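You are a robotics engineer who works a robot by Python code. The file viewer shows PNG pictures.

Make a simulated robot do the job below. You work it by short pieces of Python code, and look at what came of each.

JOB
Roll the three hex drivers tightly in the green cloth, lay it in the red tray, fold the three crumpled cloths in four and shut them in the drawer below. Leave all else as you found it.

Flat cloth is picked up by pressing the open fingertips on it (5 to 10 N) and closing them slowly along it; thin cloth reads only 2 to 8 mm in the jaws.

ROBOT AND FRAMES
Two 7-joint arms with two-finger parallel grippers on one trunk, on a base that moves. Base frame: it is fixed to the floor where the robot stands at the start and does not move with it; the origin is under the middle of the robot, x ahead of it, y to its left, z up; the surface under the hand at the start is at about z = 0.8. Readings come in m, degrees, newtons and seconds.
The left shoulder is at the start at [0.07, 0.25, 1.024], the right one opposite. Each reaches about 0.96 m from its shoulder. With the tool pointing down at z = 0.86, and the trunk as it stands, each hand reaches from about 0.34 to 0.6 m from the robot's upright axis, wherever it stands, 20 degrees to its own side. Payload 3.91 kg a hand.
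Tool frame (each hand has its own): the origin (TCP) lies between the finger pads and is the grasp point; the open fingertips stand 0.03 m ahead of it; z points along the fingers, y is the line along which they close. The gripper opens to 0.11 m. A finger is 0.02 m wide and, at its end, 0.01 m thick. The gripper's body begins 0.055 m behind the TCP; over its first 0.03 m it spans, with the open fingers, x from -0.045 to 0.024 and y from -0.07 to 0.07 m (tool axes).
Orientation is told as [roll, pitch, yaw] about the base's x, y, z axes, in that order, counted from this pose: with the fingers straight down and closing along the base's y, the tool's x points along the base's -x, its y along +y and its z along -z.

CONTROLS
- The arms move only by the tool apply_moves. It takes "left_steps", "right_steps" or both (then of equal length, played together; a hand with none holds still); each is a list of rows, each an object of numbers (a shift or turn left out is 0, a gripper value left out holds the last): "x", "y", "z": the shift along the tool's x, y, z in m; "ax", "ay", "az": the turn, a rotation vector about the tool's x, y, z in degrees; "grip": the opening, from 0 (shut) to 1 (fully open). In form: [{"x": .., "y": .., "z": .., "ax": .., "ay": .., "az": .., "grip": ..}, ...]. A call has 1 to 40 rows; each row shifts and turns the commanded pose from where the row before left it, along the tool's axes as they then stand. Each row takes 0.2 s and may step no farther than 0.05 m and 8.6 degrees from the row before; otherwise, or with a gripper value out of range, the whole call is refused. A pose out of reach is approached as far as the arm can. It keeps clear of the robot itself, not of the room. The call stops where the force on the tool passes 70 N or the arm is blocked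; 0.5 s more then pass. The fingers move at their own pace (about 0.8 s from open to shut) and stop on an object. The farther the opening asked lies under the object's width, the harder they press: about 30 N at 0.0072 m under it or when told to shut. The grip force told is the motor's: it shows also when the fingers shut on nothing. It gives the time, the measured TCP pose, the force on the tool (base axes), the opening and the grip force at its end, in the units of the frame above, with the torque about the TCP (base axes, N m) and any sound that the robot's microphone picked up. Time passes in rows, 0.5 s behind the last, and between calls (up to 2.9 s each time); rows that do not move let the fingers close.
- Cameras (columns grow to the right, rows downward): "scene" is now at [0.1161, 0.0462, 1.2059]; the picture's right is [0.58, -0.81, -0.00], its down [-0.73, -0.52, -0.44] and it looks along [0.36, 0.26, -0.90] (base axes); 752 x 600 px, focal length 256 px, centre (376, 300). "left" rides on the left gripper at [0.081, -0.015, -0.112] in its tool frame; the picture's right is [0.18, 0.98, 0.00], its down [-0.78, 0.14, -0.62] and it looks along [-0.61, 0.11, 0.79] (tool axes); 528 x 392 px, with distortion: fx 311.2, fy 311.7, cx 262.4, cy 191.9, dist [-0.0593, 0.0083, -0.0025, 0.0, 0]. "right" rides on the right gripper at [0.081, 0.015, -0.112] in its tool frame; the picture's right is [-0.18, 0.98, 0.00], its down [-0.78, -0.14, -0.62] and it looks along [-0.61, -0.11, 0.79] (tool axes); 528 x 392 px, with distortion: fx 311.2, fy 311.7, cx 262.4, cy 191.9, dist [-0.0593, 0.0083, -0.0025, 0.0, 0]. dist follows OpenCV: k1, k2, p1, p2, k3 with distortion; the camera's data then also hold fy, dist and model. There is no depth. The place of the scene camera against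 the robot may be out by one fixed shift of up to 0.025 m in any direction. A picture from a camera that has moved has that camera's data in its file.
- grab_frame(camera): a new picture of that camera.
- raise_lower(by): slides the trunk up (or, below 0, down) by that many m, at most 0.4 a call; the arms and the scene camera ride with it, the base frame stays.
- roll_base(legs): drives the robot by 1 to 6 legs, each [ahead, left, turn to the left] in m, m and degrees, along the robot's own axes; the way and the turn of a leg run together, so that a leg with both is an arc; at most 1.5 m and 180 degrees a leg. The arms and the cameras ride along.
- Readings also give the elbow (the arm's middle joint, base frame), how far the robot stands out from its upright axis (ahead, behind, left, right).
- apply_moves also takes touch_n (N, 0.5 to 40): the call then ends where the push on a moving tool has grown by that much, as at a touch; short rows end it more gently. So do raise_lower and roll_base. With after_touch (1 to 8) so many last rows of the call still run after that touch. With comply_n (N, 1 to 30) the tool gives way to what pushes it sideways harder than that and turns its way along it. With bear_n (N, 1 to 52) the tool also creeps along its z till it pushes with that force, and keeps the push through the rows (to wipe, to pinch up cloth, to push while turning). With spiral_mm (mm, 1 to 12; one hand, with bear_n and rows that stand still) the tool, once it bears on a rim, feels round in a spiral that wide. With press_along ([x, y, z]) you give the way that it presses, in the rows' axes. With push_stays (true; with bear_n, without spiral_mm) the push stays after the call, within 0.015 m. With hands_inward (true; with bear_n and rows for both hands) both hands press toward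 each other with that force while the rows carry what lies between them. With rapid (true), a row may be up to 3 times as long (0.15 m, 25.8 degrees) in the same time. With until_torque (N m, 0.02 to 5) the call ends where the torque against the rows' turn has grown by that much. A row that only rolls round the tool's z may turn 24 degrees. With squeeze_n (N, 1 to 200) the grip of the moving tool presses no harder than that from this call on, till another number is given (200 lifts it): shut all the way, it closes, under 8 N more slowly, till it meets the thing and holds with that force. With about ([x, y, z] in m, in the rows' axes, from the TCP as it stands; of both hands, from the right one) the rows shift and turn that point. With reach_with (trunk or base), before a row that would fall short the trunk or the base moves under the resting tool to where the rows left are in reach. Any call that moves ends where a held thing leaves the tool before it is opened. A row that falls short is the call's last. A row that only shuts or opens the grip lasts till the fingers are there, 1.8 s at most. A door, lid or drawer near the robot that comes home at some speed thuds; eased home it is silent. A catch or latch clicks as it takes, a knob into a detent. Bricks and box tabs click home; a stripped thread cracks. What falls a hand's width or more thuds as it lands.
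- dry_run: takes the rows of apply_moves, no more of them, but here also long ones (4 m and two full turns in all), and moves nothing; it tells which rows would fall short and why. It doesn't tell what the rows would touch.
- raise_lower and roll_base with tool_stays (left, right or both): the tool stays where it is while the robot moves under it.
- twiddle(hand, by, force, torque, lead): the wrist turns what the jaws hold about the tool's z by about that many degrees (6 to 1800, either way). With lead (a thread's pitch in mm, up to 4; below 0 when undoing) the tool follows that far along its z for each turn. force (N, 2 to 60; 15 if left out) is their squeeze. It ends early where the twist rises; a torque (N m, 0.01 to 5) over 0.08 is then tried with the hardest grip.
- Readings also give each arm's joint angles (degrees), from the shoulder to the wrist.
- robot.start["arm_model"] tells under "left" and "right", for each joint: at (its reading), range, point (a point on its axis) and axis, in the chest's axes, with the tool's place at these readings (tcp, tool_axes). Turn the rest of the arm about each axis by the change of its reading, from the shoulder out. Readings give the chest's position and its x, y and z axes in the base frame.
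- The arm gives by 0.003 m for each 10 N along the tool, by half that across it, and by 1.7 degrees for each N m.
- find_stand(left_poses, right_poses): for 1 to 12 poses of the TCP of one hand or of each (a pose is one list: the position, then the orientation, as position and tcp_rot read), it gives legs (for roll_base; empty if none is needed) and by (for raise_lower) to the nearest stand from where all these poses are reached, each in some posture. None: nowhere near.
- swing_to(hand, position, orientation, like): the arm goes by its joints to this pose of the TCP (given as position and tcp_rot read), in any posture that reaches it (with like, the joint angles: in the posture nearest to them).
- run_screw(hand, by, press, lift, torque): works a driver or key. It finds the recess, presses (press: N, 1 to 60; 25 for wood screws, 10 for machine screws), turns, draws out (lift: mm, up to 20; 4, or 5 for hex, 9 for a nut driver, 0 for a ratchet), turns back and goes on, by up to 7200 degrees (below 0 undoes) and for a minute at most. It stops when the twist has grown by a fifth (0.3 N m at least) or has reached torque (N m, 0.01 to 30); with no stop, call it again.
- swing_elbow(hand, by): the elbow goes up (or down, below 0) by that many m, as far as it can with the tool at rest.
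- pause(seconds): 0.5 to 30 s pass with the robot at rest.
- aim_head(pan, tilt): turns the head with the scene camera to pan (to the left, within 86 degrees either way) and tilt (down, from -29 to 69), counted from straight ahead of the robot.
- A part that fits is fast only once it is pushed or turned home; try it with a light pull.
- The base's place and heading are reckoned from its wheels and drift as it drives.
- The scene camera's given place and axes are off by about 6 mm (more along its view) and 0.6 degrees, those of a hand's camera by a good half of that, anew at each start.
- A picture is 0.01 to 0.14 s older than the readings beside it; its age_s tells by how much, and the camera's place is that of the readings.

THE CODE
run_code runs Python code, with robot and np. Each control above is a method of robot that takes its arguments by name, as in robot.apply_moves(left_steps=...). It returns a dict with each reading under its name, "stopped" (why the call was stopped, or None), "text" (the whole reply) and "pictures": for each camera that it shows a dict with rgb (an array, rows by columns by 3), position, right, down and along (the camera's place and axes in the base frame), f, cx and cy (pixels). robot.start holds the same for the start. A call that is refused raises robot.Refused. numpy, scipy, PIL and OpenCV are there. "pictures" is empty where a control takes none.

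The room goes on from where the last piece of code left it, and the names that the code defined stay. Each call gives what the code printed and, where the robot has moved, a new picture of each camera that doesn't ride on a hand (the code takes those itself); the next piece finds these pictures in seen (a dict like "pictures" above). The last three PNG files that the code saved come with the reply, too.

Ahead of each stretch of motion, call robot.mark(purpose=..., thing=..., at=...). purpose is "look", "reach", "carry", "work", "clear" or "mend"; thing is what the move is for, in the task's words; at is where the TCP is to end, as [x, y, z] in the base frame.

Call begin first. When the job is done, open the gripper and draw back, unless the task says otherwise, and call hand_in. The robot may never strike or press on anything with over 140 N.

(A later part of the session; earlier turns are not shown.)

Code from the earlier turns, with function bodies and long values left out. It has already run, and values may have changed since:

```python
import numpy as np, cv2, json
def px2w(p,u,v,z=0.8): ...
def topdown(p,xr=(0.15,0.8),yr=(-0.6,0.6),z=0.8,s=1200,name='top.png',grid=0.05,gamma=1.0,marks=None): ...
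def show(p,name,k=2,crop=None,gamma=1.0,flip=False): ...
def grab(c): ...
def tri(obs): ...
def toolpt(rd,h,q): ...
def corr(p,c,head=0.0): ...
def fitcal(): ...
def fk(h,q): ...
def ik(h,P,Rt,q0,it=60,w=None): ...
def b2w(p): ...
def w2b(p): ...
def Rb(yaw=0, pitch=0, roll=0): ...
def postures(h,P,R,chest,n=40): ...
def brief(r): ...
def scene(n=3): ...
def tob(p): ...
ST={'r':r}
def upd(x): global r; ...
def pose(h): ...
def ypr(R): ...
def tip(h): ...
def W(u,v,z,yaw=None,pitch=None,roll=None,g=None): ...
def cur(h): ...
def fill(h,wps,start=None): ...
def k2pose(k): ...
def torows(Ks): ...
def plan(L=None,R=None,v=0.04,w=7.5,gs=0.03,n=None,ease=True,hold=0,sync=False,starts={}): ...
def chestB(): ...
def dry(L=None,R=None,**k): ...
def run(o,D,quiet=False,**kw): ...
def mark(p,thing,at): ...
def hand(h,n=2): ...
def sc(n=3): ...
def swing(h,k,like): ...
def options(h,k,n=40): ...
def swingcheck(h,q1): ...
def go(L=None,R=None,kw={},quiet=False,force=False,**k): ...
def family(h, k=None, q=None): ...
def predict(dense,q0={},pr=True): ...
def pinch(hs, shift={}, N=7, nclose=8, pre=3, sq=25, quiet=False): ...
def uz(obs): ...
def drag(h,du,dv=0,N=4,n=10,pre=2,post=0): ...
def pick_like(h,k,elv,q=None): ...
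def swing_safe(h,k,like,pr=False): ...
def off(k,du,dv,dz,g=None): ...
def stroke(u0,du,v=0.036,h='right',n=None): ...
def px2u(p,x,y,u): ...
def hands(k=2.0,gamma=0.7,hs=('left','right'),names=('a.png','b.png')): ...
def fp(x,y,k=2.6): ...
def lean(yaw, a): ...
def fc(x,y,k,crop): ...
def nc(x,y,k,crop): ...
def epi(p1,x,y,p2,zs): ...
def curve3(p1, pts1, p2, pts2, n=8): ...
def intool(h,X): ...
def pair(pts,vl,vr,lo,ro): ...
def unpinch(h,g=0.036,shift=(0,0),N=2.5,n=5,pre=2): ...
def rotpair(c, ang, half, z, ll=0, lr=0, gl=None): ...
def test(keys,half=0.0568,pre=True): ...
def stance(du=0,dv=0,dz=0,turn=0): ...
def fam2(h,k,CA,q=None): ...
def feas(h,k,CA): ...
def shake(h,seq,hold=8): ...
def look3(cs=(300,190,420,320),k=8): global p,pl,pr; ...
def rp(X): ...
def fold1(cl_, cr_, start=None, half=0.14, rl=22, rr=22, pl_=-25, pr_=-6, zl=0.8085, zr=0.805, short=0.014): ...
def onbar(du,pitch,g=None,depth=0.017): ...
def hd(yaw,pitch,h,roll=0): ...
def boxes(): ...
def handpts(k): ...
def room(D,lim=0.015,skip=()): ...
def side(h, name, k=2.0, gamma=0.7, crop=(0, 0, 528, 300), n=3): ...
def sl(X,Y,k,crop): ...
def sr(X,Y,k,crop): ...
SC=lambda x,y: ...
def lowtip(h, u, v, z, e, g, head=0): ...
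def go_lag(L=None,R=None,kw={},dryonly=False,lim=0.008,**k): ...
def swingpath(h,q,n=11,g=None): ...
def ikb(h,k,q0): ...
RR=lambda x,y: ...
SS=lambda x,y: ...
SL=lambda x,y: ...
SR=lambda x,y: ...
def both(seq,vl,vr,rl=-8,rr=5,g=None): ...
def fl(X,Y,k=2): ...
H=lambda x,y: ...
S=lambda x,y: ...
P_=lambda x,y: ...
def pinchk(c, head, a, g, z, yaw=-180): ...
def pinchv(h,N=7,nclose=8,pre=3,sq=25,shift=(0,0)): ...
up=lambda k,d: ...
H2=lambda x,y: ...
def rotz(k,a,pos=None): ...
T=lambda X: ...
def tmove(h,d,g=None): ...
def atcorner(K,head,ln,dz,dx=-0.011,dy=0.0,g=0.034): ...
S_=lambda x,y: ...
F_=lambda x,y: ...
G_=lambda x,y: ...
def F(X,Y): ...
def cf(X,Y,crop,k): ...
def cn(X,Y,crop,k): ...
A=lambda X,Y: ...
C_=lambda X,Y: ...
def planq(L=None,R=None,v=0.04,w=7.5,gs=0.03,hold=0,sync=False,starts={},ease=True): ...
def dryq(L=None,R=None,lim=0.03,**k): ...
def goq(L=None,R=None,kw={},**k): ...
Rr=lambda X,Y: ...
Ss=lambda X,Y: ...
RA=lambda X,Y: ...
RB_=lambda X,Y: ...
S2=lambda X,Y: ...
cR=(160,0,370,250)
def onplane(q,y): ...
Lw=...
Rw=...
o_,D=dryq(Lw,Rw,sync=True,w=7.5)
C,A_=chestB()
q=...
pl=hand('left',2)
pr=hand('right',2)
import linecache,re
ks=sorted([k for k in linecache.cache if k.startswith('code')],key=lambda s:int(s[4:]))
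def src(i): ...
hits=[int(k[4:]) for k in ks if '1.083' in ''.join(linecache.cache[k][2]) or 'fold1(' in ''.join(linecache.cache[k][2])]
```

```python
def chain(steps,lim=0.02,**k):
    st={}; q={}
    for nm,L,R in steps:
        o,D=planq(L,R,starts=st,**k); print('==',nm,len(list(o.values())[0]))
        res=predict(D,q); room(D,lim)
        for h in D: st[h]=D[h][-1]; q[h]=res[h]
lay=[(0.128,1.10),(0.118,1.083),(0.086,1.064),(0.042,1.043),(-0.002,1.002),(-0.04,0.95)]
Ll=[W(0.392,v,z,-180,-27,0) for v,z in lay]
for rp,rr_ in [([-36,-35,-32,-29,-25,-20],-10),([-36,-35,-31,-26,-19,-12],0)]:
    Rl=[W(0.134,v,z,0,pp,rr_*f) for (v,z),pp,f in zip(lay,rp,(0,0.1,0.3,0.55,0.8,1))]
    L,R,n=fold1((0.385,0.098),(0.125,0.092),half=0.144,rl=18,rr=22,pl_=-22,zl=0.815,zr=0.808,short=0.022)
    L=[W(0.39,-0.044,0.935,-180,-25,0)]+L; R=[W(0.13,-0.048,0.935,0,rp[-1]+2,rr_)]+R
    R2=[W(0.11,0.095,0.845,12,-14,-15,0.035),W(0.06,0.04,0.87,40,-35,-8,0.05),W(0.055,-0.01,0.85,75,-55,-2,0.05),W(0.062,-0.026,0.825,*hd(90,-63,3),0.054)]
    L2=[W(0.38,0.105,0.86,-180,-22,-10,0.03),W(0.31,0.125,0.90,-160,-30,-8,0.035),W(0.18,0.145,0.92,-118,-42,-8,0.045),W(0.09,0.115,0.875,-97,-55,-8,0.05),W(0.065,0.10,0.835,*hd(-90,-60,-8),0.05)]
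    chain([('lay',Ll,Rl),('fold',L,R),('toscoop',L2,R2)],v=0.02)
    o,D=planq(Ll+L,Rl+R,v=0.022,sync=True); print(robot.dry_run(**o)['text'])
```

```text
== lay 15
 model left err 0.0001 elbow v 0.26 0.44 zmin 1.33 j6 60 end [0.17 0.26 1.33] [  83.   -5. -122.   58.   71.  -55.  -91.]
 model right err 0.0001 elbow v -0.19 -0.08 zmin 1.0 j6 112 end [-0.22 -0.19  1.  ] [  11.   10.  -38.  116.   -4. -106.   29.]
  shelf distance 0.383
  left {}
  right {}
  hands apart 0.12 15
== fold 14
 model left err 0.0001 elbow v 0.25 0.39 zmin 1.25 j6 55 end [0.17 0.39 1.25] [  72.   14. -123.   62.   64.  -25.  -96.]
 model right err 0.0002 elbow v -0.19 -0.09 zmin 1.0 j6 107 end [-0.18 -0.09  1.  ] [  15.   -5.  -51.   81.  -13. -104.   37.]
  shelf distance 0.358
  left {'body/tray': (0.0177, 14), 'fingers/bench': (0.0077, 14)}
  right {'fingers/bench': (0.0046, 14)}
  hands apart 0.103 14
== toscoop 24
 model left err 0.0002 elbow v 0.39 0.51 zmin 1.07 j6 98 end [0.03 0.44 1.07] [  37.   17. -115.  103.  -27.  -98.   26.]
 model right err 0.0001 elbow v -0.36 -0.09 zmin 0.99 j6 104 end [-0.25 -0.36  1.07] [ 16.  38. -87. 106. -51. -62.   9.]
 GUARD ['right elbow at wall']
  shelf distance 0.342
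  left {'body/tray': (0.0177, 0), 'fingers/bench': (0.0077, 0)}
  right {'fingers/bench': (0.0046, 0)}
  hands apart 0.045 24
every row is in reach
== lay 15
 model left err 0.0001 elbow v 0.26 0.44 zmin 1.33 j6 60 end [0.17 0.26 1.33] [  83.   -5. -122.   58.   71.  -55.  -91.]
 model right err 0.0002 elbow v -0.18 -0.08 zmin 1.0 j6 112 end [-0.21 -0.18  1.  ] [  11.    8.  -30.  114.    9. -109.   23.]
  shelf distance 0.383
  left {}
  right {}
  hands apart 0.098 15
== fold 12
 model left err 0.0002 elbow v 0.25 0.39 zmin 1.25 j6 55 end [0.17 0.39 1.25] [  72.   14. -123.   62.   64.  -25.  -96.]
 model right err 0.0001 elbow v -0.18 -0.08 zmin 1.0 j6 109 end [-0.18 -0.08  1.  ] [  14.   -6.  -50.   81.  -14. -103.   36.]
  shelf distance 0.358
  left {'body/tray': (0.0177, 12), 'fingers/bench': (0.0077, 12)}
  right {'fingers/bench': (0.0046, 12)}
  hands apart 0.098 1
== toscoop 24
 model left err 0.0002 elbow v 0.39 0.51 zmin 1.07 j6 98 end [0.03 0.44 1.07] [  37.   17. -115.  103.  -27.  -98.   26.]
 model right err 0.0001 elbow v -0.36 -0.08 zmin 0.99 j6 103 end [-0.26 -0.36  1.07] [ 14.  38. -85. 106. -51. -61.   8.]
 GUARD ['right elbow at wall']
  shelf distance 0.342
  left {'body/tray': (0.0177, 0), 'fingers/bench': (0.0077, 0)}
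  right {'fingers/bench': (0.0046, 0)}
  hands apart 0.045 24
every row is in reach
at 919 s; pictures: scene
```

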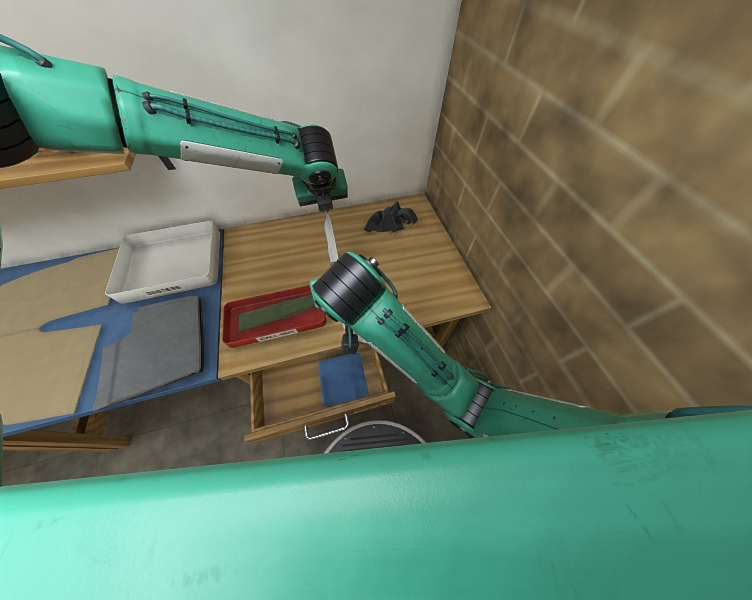

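```python
Rl=[W(0.134,v,z,0,pp,0) for (v,z),pp in zip(lay,[-36,-35,-31,-26,-20,-14])]
mark('work','white cloth: lay it down',[0.392,-0.04,0.95])
go(Ll,Rl,v=0.014,sync=True,hold=2)
pl=hand('left',3); pr=hand('right',3); p=sc(6)
show(pl,'a.png',k=2,gamma=1.0); show(pr,'b.png',k=2,gamma=0.8); show(p,'c.png',k=6,crop=(290,220,450,390),gamma=0.9)
```

```text
t=924.3 stop=None base=[-0.2985, 0.1901, -18.6] chest z=1.3848
 left: P[ 0.3781 -0.0402  0.9767] tip[ 0.3919 -0.0401  0.95  ] rpy[ -0.3  27.3 179.9] F[-0.1 -0.3  0. ] op=0.0018 gf=30.2 el[0.17 0.26 1.33] q[  84   -5 -123   59   70  -55  -90]
 right: P[ 0.1261 -0.039   0.9787] tip[ 0.1334 -0.0389  0.9496] rpy[  0.3 -14.1  -0.2] F[ 0.6 -0.2 -0.6] op=0.0018 gf=30.1 el[-0.22 -0.18  1.  ] q[  10    8  -30  116    8 -107   23]
  | left joints allow a turn about the tool's z of: [80.0, -300.0]
  | right joints allow a turn about the tool's z of: [60.0, -280.0]
  | stops so far: 1
at 924 s; pictures: scene, a.png, b.png, c.png
```

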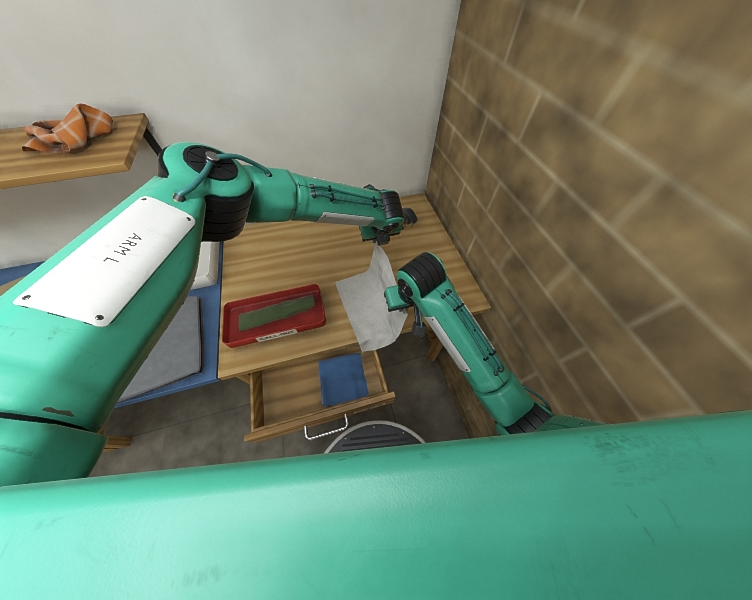

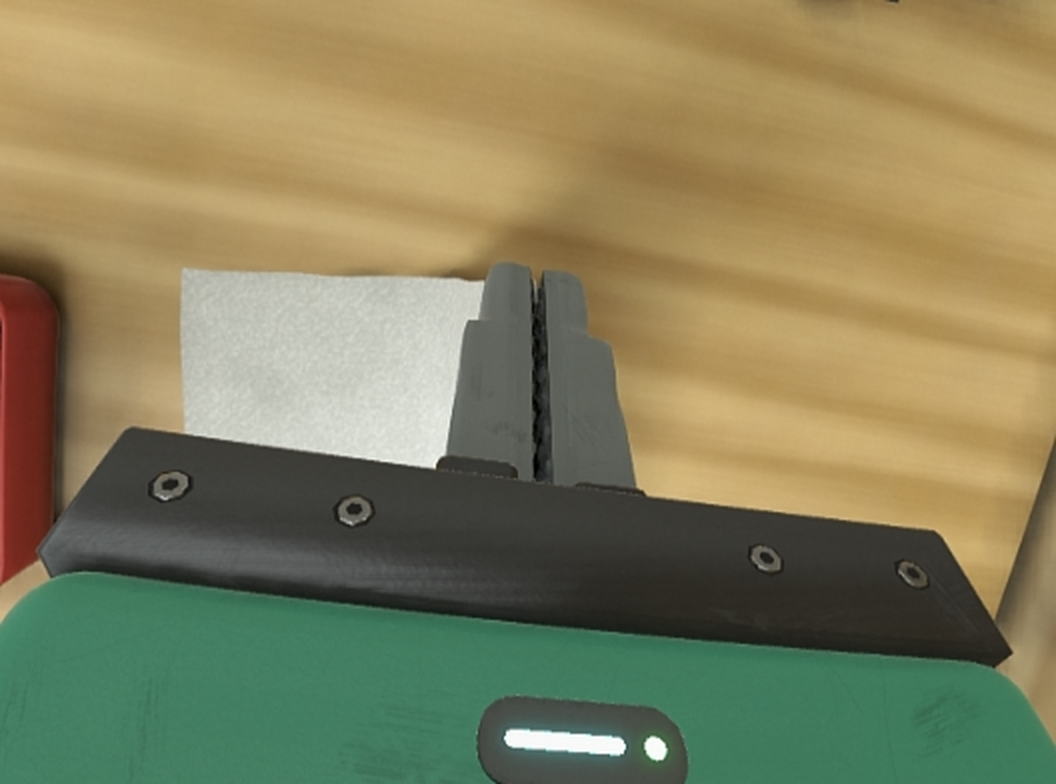

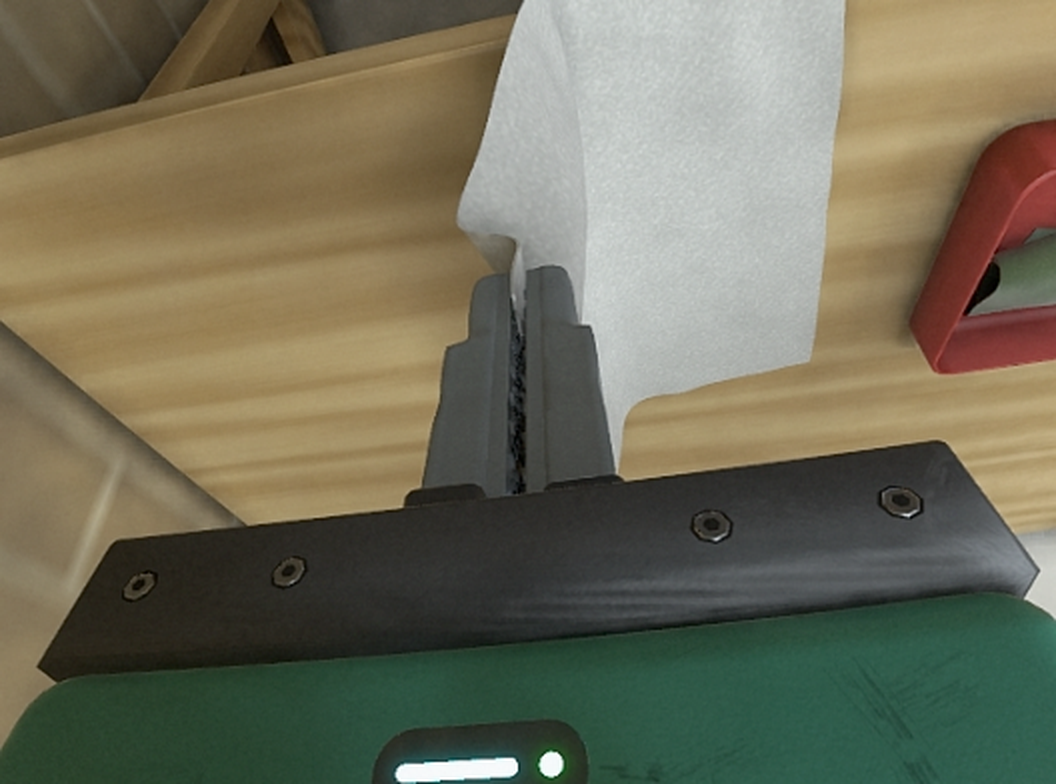

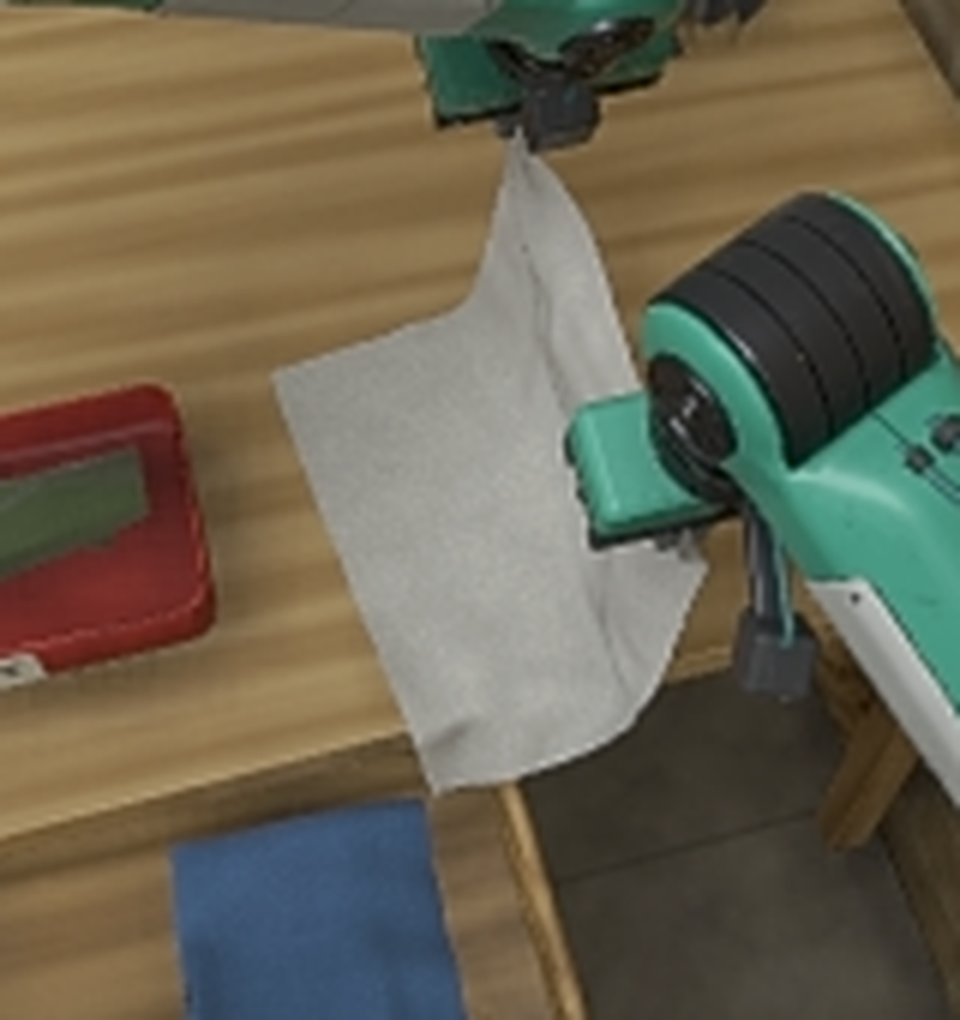

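```python
h2=lambda x,y:(x/2-.25,y/2-.25)
print('far corner: left cam',px2w(pl,*h2(184,268),0.802).round(4),'right cam',px2w(pr,*h2(810,362),0.802).round(4),'scene',px2w(p,*cn(273,375,(290,220),6),0.802).round(4))
print('near corner scene',px2w(p,*cn(437,795,(290,220),6),0.801).round(4),px2w(p,*cn(437,795,(290,220),6),0.79).round(4), 'edge by right cam',px2w(pr,*h2(845,2),0.802).round(4),px2w(pr,*h2(828,200),0.802).round(4))
print('far edge',px2w(pl,*h2(400,277),0.802).round(4),px2w(pr,*h2(680,392),0.802).round(4),'bench edge',px2w(pr,*h2(400,65),0.801).round(4),px2w(p,*cn(400,728,(290,220),6),0.801).round(4))
topdown(p,(0.06,0.44),(-0.12,0.2),0.802,2400,'a.png',0.02,0.9)
```

```text
far corner: left cam [0.374  0.1138 0.802 ] right cam [0.3762 0.1267 0.802 ] scene [0.3747 0.1146 0.802 ]
near corner scene [0.0945 0.0853 0.801 ] [0.0985 0.0847 0.79  ] edge by right cam [0.1385 0.1001 0.802 ] [0.2381 0.1118 0.802 ]
far edge [0.3855 0.0104 0.802 ] [0.3889 0.0369 0.802 ] bench edge [ 0.1296 -0.0835  0.801 ] [0.1351 0.0948 0.801 ]
at 924 s; pictures: a.png
```

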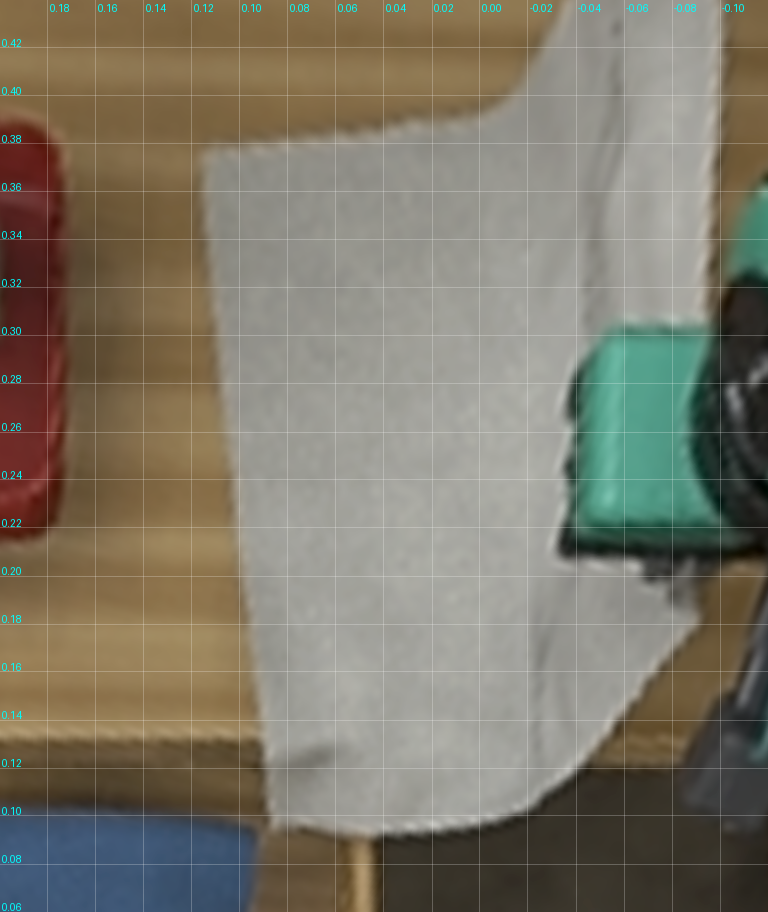

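```python
L,R,n=fold1((0.368,0.113),(0.105,0.0895),half=0.144,rl=14,rr=22,pl_=-20,zl=0.815,zr=0.806,short=0.022)
L=[W(0.384,-0.034,0.937,-177,-25,0)]+L; R=[W(0.121,-0.054,0.937,3,-12,0)]+R
print(np.round([k[:6] for k in L],3)); print(np.round([k[:6] for k in R],3))
o,D=dry(L,R,v=0.014,sync=True); room(D,0.025)
```

```text
[[   0.384   -0.034    0.937 -177.     -25.       0.   ]
 [   0.38    -0.018    0.922 -174.894  -20.      -1.4  ]
 [   0.376    0.021    0.897 -174.894  -20.      -4.9  ]
 [   0.373    0.055    0.862 -174.894  -20.      -9.1  ]
 [   0.371    0.083    0.83  -174.894  -20.     -12.6  ]
 [   0.37     0.091    0.815 -174.894  -20.     -14.   ]]
[[  0.121  -0.054   0.937   3.    -12.      0.   ]
 [  0.117  -0.042   0.922   5.106 -11.4    -2.2  ]
 [  0.113  -0.002   0.897   5.106  -9.9    -7.7  ]
 [  0.11    0.032   0.862   5.106  -8.1   -14.3  ]
 [  0.108   0.06    0.83    5.106  -6.6   -19.8  ]
 [  0.107   0.068   0.806   5.106  -6.    -22.   ]]
17 rows: every row is in reach
 model left err 0.0002 elbow v 0.26 0.39 zmin 1.26 j6 55 end [0.17 0.39 1.26] [  73.   15. -124.   66.   64.  -30.  -90.]
 model right err 0.0002 elbow v -0.19 -0.09 zmin 0.99 j6 107 end [-0.19 -0.09  1.  ] [  13.   -4.  -51.   84.  -14. -104.   34.]
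  shelf distance 0.356
  left {'body/tray': (0.0231, 17), 'body/roll': (0.0184, 17), 'fingers/bench': (0.0085, 17)}
  right {'fingers/bench': (0.0147, 17)}
  hands apart 0.103 0
at 924 s; pictures: scene
```

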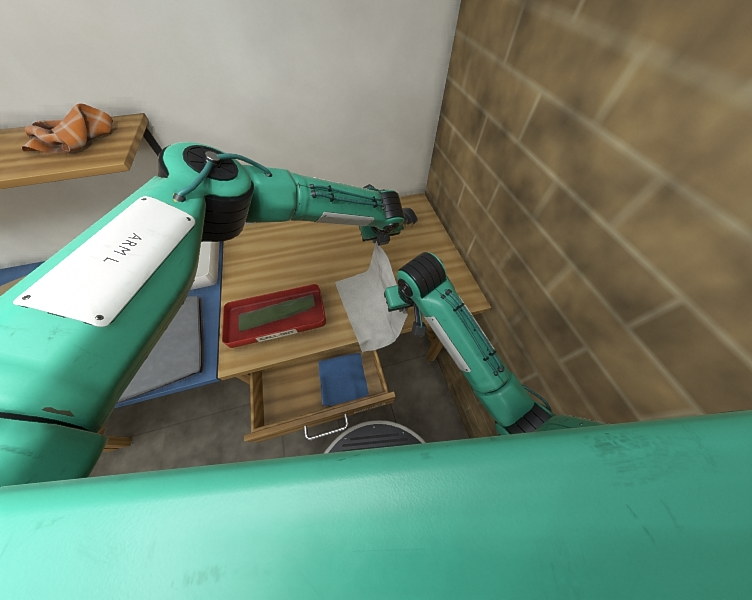

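```python
mark('work','white cloth: first fold',[0.37,0.091,0.815])
go(L,R,v=0.014,sync=True,hold=1)
pl=hand('left',3); pr=hand('right',3); p=sc(6)
show(pl,'a.png',k=2,gamma=1.2); show(pr,'b.png',k=2,gamma=1.0); show(p,'c.png',k=6,crop=(290,220,450,390),gamma=0.9)
kl=cur('left'); kr=cur('right')
f=lambda k,du,dv,dz,g,dr=0: W(k[0]+du,k[1]+dv,k[2]+dz,k[3],k[4],k[5]+dr,g)
L=[f(kl,0,0.001,0,0.012),f(kl,-0.001,0.009,0.001,0.02,2),f(kl,-0.002,0.023,0.006,0.022,5),f(kl,-0.005,0.026,0.045,0.03,7)]
R=[f(kr,0,0.001,0,0.012),f(kr,-0.001,0.009,0.002,0.02),f(kr,-0.002,0.025,0.005,0.022),f(kr,-0.015,0.028,0.04,0.03)]
o,D=dry(L,R,v=0.02,gs=0.006,sync=True); room(D,0.025)
```

```text
t=928.8 stop=None base=[-0.2985, 0.1901, -18.6] chest z=1.3847
 left: P[0.3605 0.0991 0.8427] tip[0.3705 0.0919 0.8153] rpy[  15.6   18.7 -175.1] F[-0.2 -0.2  0.3] op=0.0018 gf=30.4 el[0.17 0.4  1.26] q[  73   15 -122   67   63  -31  -91]
 right: P[0.1045 0.0786 0.833 ] tip[0.1073 0.0674 0.8053] rpy[-22.4  -4.    4.5] F[ 0.7  0.  -0.2] op=0.0018 gf=29.8 el[-0.2  -0.09  1.  ] q[  12   -4  -51   84  -14 -104   34]
  | left joints allow a turn about the tool's z of: [90.0, -320.0]
  | right joints allow a turn about the tool's z of: [40.0, -260.0]
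  | stops so far: 1
8 rows: every row is in reach
 model left err 0.0001 elbow v 0.4 0.41 zmin 1.26 j6 41 end [0.18 0.41 1.3 ] [  78.   18. -124.   75.   63.  -41.  -87.]
 model right err 0.0002 elbow v -0.09 -0.07 zmin 1.0 j6 111 end [-0.2  -0.07  1.  ] [  12.   -6.  -53.   88.  -16. -111.   34.]
  shelf distance 0.344
  left {'body/tray': (0.0236, 0), 'body/roll': (0.01, 5), 'fingers/bench': (0.0072, 3)}
  right {'fingers/bench': (0.0143, 0)}
  hands apart 0.111 5
at 929 s; pictures: scene, a.png, b.png, c.png
```

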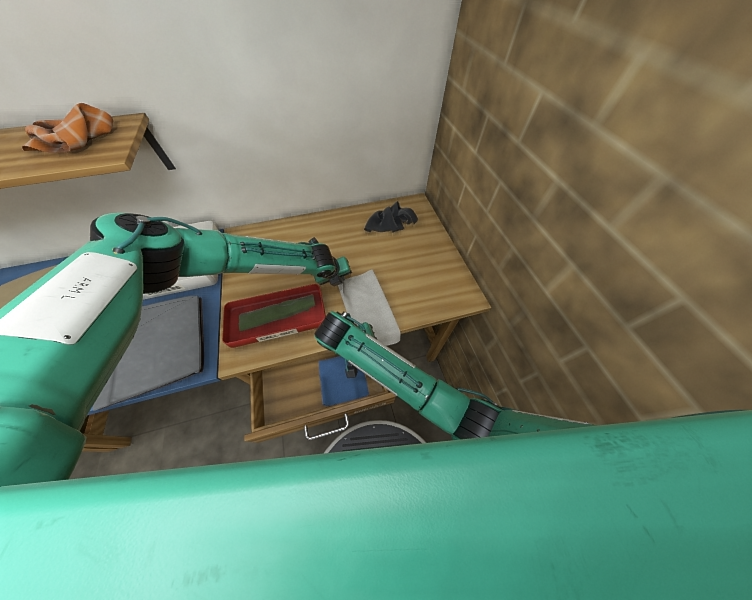

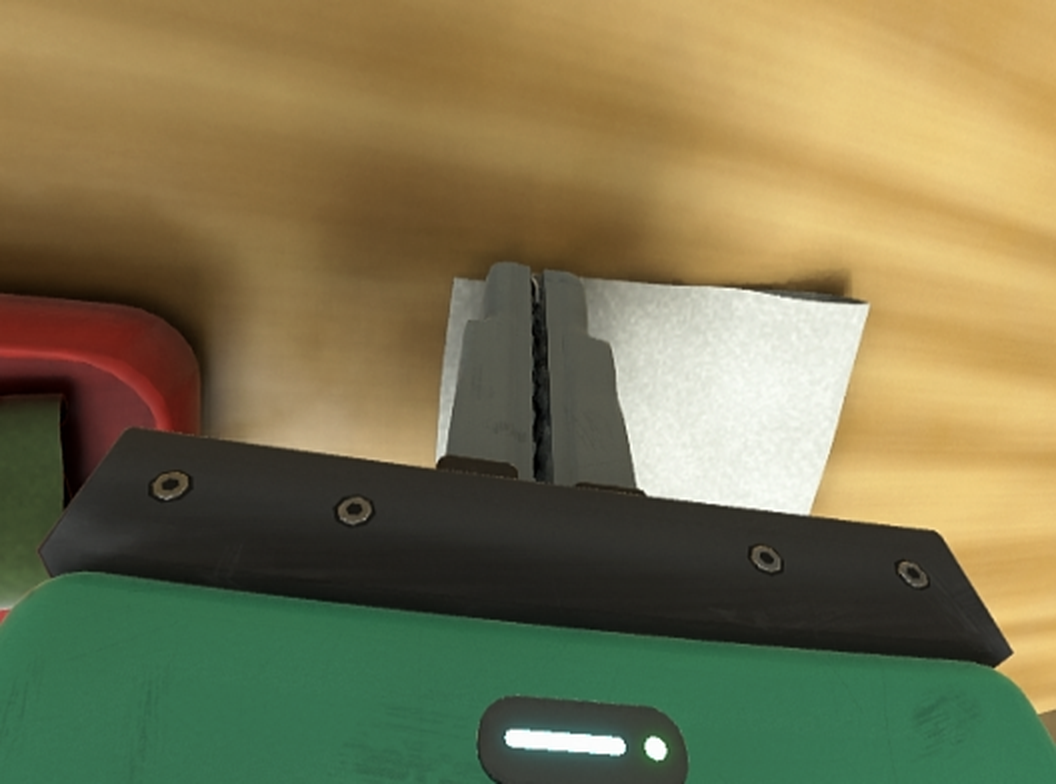

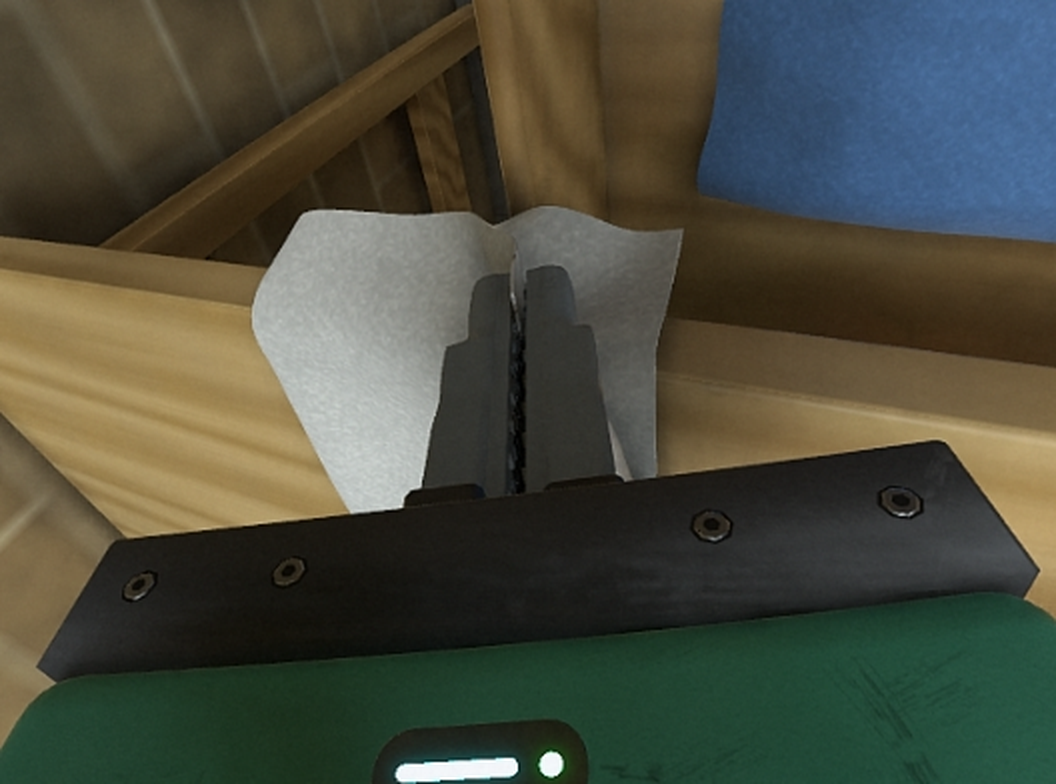

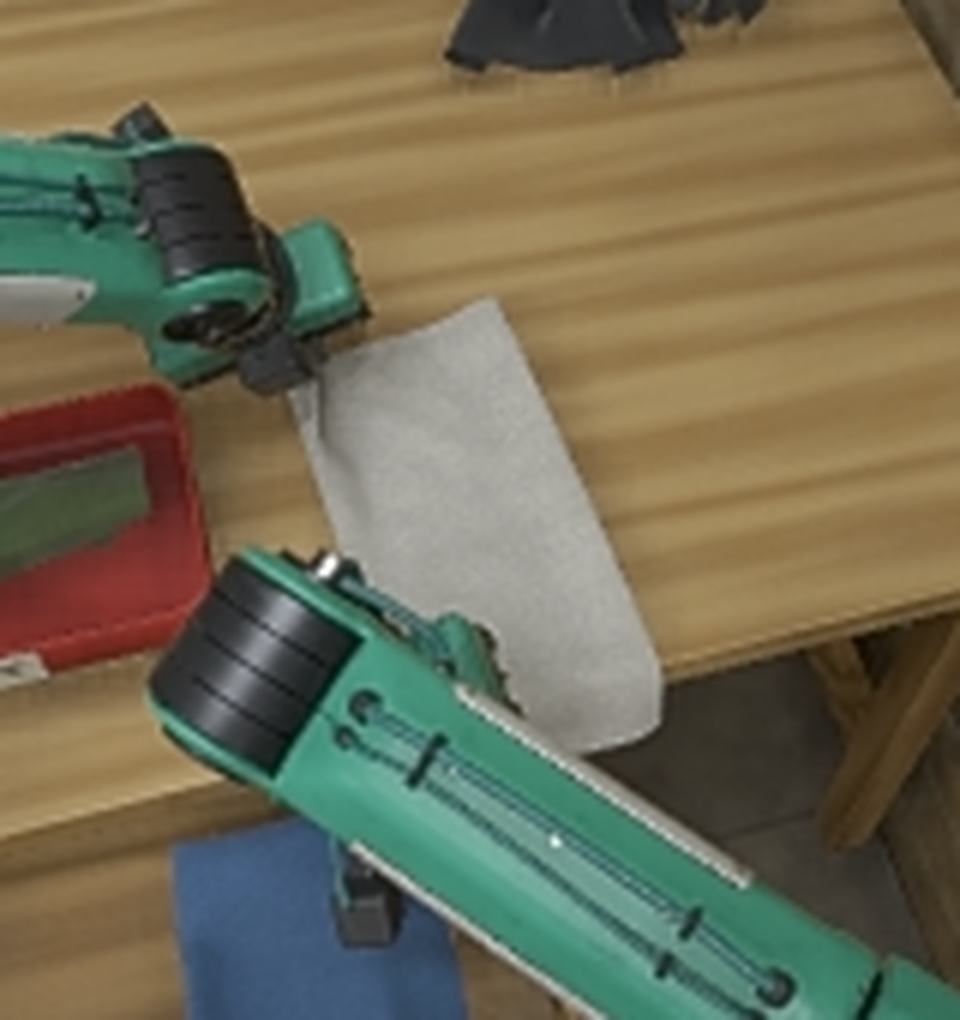

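```python
print('far lower',px2w(pl,*h2(455,277),0.802).round(4),'fold far',px2w(pl,*h2(868,304),0.812).round(4))
print('near lower edge',px2w(pr,*h2(657,360),0.803).round(4),px2w(pr,*h2(657,470),0.803).round(4),'corner',[px2w(pr,*h2(682,229),z).round(4) for z in (0.80,0.79,0.78)])
print('fold near',px2w(pr,*h2(252,310),0.81).round(4),px2w(pr,*h2(350,510),0.812).round(4),'scene',px2w(p,*cn(662,665,(290,220),6),0.808).round(3),px2w(p,*cn(495,297,(290,220),6),0.812).round(3))
```

```text
far lower [0.371 0.108 0.802] fold far [ 0.3795 -0.0301  0.812 ]
near lower edge [0.1224 0.1028 0.803 ] [0.1684 0.1035 0.803 ] corner [array([0.085 , 0.1073, 0.8   ]), array([0.0909, 0.1056, 0.79  ]), array([0.0968, 0.1039, 0.78  ])]
fold near [ 0.1205 -0.0297  0.81  ] [ 0.2325 -0.033   0.812 ] scene [ 0.129 -0.046  0.808] [ 0.388 -0.026  0.812]
at 929 s; pictures: none, as the robot has not moved
```

```python
L=[f(kl,0,-0.002,0,0.0),f(kl,0,-0.001,0,0.012),f(kl,-0.001,0.007,0.001,0.02,2),f(kl,-0.002,0.02,0.006,0.022,5),f(kl,-0.005,0.023,0.045,0.03,7)]
R=[f(kr,-0.001,0.011,0,0.0),f(kr,-0.001,0.012,0,0.012),f(kr,-0.002,0.02,0.001,0.02),f(kr,-0.003,0.035,0.004,0.022),f(kr,-0.015,0.038,0.04,0.03)]
o,D=dry(L,R,v=0.012,gs=0.006,sync=True); room(D,0.025)
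mark('clear','white cloth',[0.365,0.115,0.86])
go(L,R,v=0.012,gs=0.006,sync=True)
pl=hand('left',3); pr=hand('right',3); p=sc(6)
show(pl,'a.png',k=2,gamma=1.2); show(pr,'b.png',k=2,gamma=1.0); topdown(p,(0.06,0.44),(-0.12,0.2),0.804,2400,'c.png',0.02,0.9)
```

```text
11 rows: every row is in reach
 model left err 0.0002 elbow v 0.39 0.41 zmin 1.26 j6 41 end [0.18 0.41 1.3 ] [  78.   17. -124.   74.   63.  -41.  -87.]
 model right err 0.0002 elbow v -0.09 -0.06 zmin 1.0 j6 111 end [-0.2  -0.07  1.  ] [  12.   -7.  -53.   87.  -16. -111.   34.]
  shelf distance 0.345
  left {'body/tray': (0.0236, 0), 'body/roll': (0.0107, 6), 'fingers/bench': (0.0072, 4)}
  right {'fingers/bench': (0.0143, 0)}
  hands apart 0.112 6
t=931.5 stop=None base=[-0.2985, 0.1901, -18.6] chest z=1.3853
 left: P[0.3542 0.1189 0.8882] tip[0.3642 0.1151 0.8602] rpy[   9.   19. -175.] F[-0.  -0.4 -0.1] op=0.0285 gf=0.1 el[0.18 0.41 1.3 ] q[  79   17 -124   75   62  -41  -86]
 right: P[0.0894 0.1172 0.8736] tip[0.0923 0.1059 0.846 ] rpy[-22.6  -4.2   4.5] F[ 0.6  0.4 -0.4] op=0.0294 gf=0.1 el[-0.2  -0.07  1.  ] q[  12   -7  -54   88  -16 -111   35]
  | left joints allow a turn about the tool's z of: [90.0, -310.0]
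  | right joints allow a turn about the tool's z of: [10.0, -260.0]
  | stops so far: 1
at 932 s; pictures: scene, a.png, b.png, c.png
```

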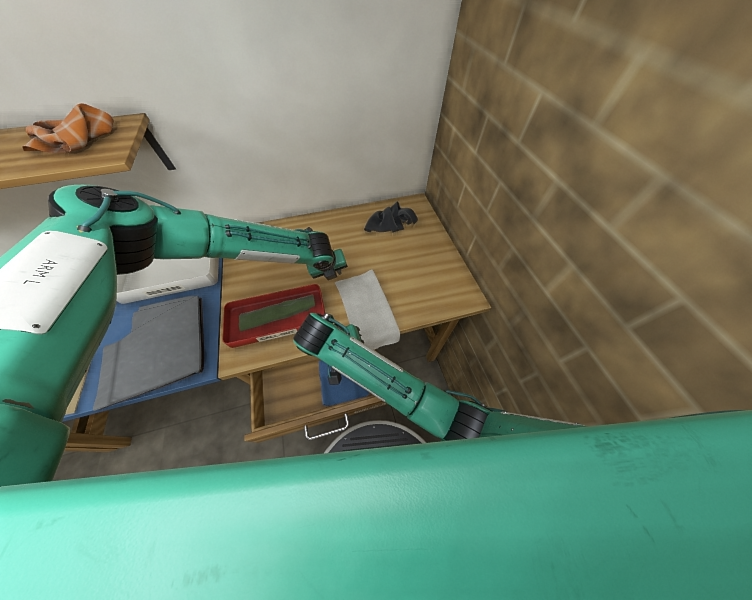

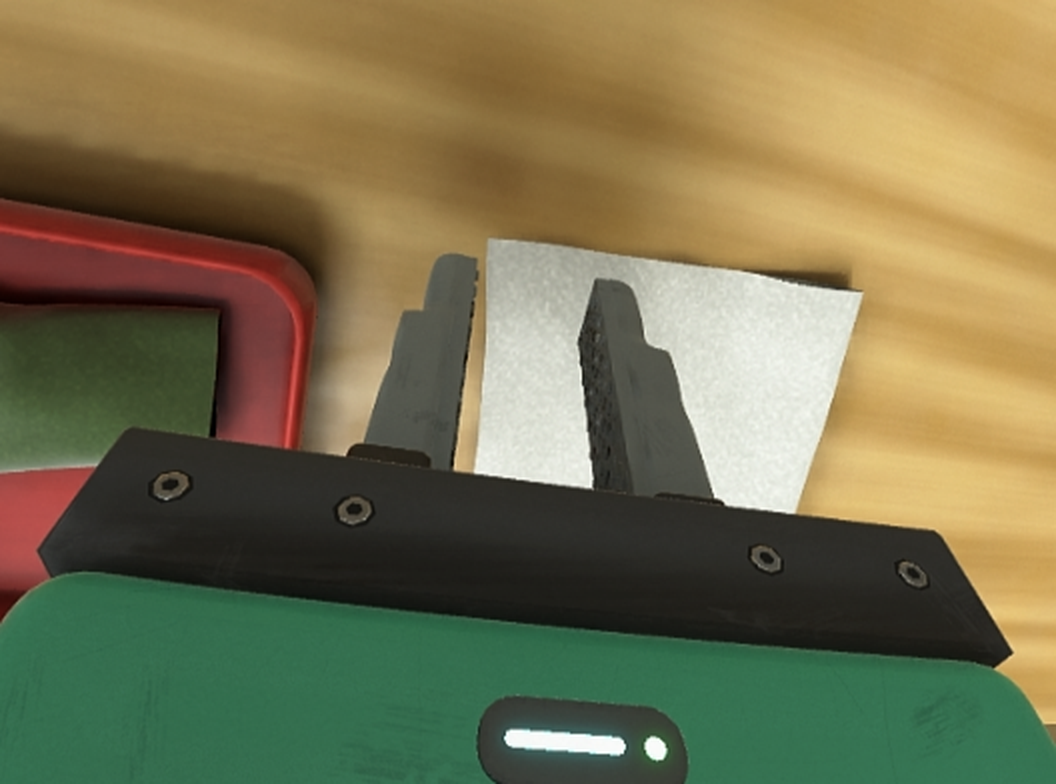

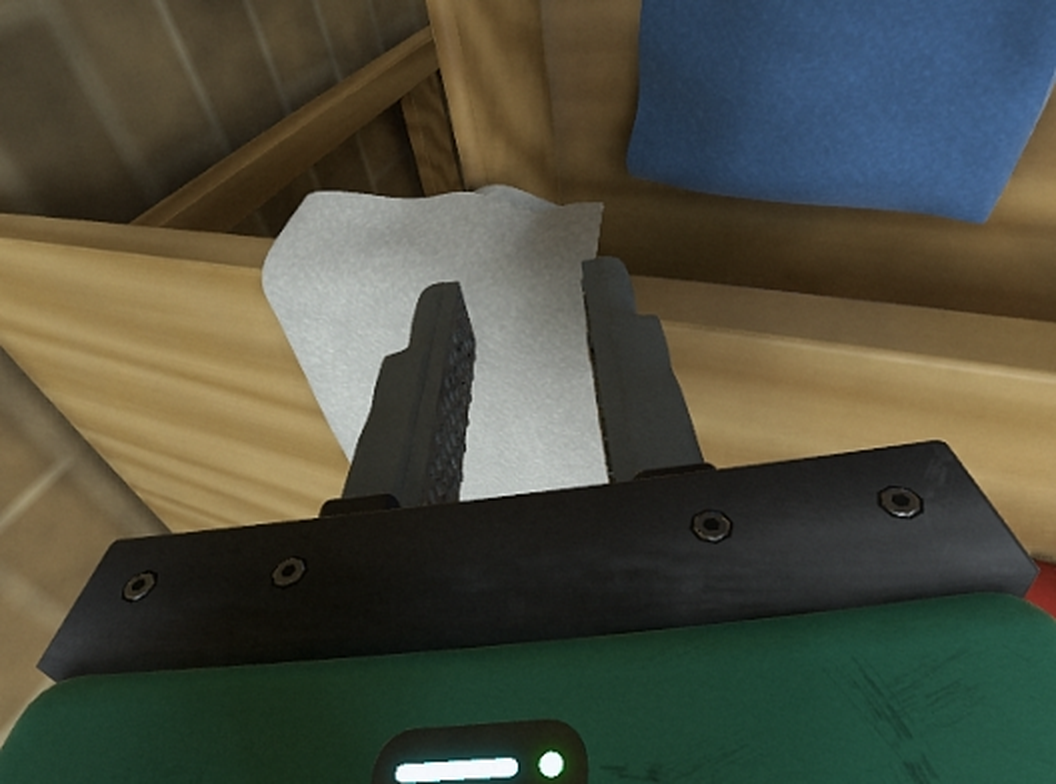

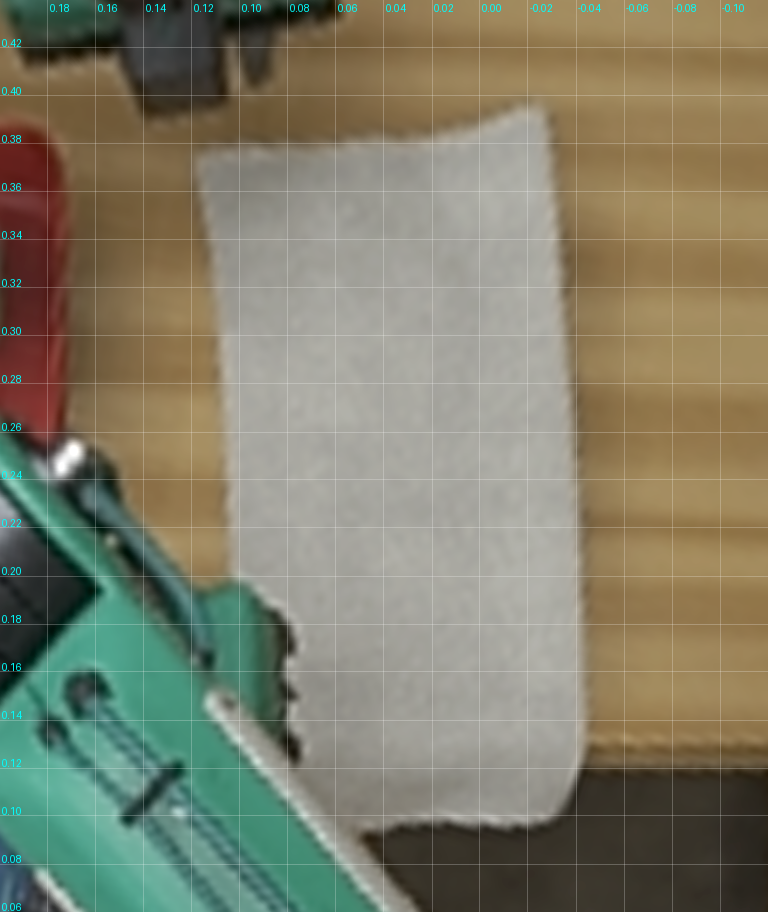

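```python
def qpath(h,q0,q1,n=13):
    C,A=chestB(); Ks=[]; els=[]
    for t in np.linspace(0,1,n):
        P,R,pts,_=fk(h,np.array(q0)+(np.array(q1)-np.array(q0))*t); P=C+A@P; R=A@R
        Ks.append(np.r_[P+0.03*R[:,2],ypr(R),0.05]); els.append(C+A@pts[3])
    return np.array(Ks),np.array(els)
kr=[0.058,-0.024,0.828,*hd(90,-63,3),0.054]
q,e=pick_like('right',kr,-0.17,[-26,17,-26,108,-40,-22,-42]); print(q.round(),e.round(2))
Ks,els=qpath('right',ST['r']['right_joint angles'],q); print(Ks[:,:6].round(3)); print(els[:,1].round(2)); room({'right':Ks},0.04)
```

```text
[-26.  14. -30. 107. -50. -23. -35.] [-0.47 -0.17  1.03]
[[  0.09    0.106   0.847   4.908  -6.193 -22.123]
 [  0.096   0.096   0.83   10.367 -10.84  -19.54 ]
 [  0.101   0.085   0.816  15.967 -15.646 -17.406]
 [  0.105   0.072   0.805  21.815 -20.59  -15.649]
 [  0.107   0.059   0.798  27.999 -25.644 -14.169]
 [  0.108   0.045   0.793  34.585 -30.765 -12.849]
 [  0.107   0.031   0.791  41.609 -35.904 -11.555]
 [  0.105   0.017   0.792  49.076 -40.998 -10.149]
 [  0.1     0.005   0.796  56.96  -45.976  -8.495]
 [  0.093  -0.006   0.801  65.206 -50.753  -6.473]
 [  0.084  -0.014   0.809  73.741 -55.238  -3.981]
 [  0.072  -0.02    0.818  82.486 -59.34   -0.947]
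 [  0.058  -0.024   0.828  91.364 -62.969   2.672]]
[-0.07 -0.08 -0.08 -0.09 -0.1  -0.11 -0.12 -0.13 -0.14 -0.14 -0.15 -0.16
 -0.17]
  right {'body/drawer front': (0.0285, 9), 'body/drawer right': (0.0362, 8), 'fingers/drawer right': (0.0055, 6), 'fingers/bench': (0.0081, 5)}
at 932 s; pictures: none, as the robot has not moved
```

```python
Rw=[W(0.05,0.04,0.875,35,-32,-6,0.052)]
Lw=[W(0.31,0.125,0.905,-160,-30,-8,0.035),W(0.22,0.15,0.925,-128,-38,-8,0.042)]
o,D=dry(Lw,Rw,v=0.035); room(D,0.02)
q0=predict(D,pr=False)['right']; Ks,els=qpath('right',q0,q); print(Ks[:,:3].round(3)); print(els[:,1].round(2)); room({'right':Ks},0.04)
```

```text
9 rows: every row is in reach
 model left err 0.0002 elbow v 0.41 0.51 zmin 1.25 j6 72 end [0.14 0.51 1.25] [  68.   32. -113.  113.   16.  -72.  -14.]
 model right err 0.0 elbow v -0.24 -0.07 zmin 0.99 j6 111 end [-0.27 -0.24  1.01] [  6.  20. -64. 117. -15. -88.  21.]
  shelf distance 0.345
  left {}
  right {}
  hands apart 0.076 5
[[ 0.05   0.04   0.875]
 [ 0.061  0.041  0.873]
 [ 0.07   0.04   0.871]
 [ 0.078  0.038  0.869]
 [ 0.085  0.033  0.866]
 [ 0.089  0.027  0.864]
 [ 0.092  0.021  0.861]
 [ 0.092  0.013  0.857]
 [ 0.09   0.006  0.853]
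 [ 0.086 -0.002  0.848]
 [ 0.079 -0.01   0.842]
 [ 0.07  -0.017  0.836]
 [ 0.058 -0.024  0.828]]
[-0.24 -0.24 -0.23 -0.22 -0.22 -0.21 -0.21 -0.2  -0.19 -0.19 -0.18 -0.18
 -0.17]
  right {'body/drawer front': (0.0324, 12)}
at 932 s; pictures: scene
```

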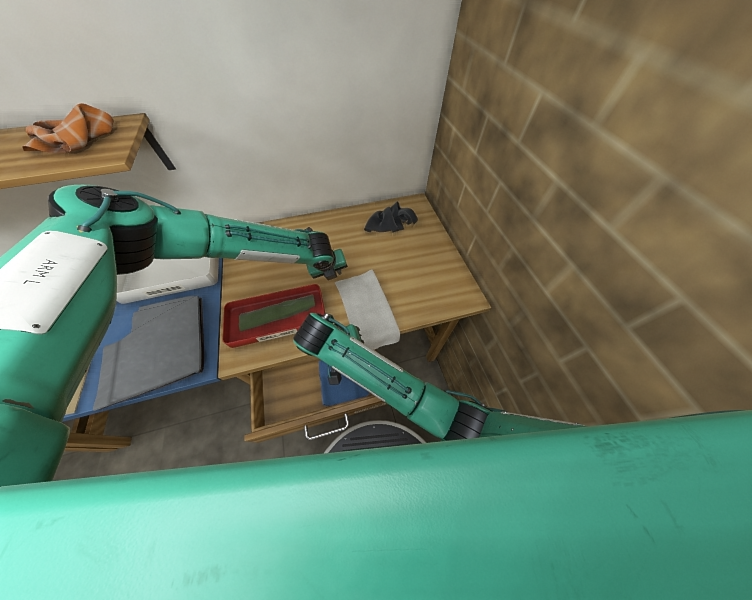

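```python
mark('reach','white cloth: near corners',[0.06,0.10,0.838])
go(Lw,Rw,v=0.035)
q0=np.array(ST['r']['right_joint angles']); Ks,els=qpath('right',q0,q); print(els[:,1].min(),Ks[:,2].min())
assert els[:,1].min()>-0.265 and Ks[:,2].min()>0.82
swing('right',kr,q)
L=[W(0.10,0.12,0.885,-99,-53,-8,0.05),W(0.058,0.094,0.835,*hd(-90,-60,-8),0.054)]
o,D=dry(L,None); D['right']=np.array([cur('right')]*len(D['left'])); room(D,0.02)
go(L,None,v=0.035,hold=1)
look3(cs=(310,290,430,390),k=8)
```

```text
t=933.9 stop=None base=[-0.2985, 0.1901, -18.6] chest z=1.3852
 left: P[0.2017 0.1529 0.9482] tip[0.22   0.1489 0.9248] rpy[  35.2   17.1 -125.2] F[ 0.3 -0.5 -0.1] op=0.0426 gf=0.1 el[0.14 0.51 1.25] q[  68   32 -113  114   16  -73  -14]
 right: P[0.0343 0.0423 0.9007] tip[0.0499 0.0392 0.8753] rpy[-23.8 -22.1  38.1] F[ 1.  -0.5 -0.4] op=0.0522 gf=0.0 el[-0.27 -0.24  1.01] q[  6  20 -63 117 -15 -89  20]
  | left joints allow a turn about the tool's z of: [190.0, -280.0]
  | right joints allow a turn about the tool's z of: [120.0, -280.0]
  | stops so far: 1
-0.24083913923555578 0.8280971214075501
t=936.0 stop=None base=[-0.2985, 0.1901, -18.6] chest z=1.3856
 left: P[0.202  0.1527 0.9483] tip[0.2202 0.1486 0.9248] rpy[  35.1   17.1 -125.2] F[ 0.1 -0.6  0. ] op=0.0426 gf=0.1 el[0.14 0.51 1.25] q[  68   32 -113  113   16  -73  -14]
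 right: P[ 0.0312 -0.0263  0.8419] tip[ 0.0579 -0.0248  0.8283] rpy[-63.1  -0.1  93.2] F[ 1.2 -1.6 -1. ] op=0.0522 gf=0.0 el[-0.47 -0.17  1.03] q[-26  14 -29 107 -50 -23 -36]
  | stops so far: 1
8 rows: every row is in reach
 model left err 0.0 elbow v 0.43 0.51 zmin 1.07 j6 99 end [0.04 0.43 1.07] [  38.   16. -117.  102.  -26.  -99.   27.]
  shelf distance 0.371
  left {}
  right {}
  hands apart 0.038 8
t=938.7 stop=None base=[-0.2985, 0.1901, -18.6] chest z=1.3854
 left: P[0.033  0.0979 0.8494] tip[0.0587 0.0943 0.8344] rpy[ 60.    0.2 -98.1] F[-0.  -0.5  0. ] op=0.0534 gf=0.1 el[0.04 0.43 1.07] q[  38   16 -117  102  -26  -99   26]
 right: P[ 0.0308 -0.0262  0.8415] tip[ 0.0576 -0.0247  0.8279] rpy[-63.1  -0.2  93.1] F[ 1.1 -1.6 -0.6] op=0.0522 gf=0.1 el[-0.47 -0.17  1.03] q[-26  14 -29 107 -50 -23 -35]
  | left joints allow a turn about the tool's z of: [230.0, -190.0]
  | stops so far: 1
at 939 s; pictures: scene, a.png, b.png, c.png
```

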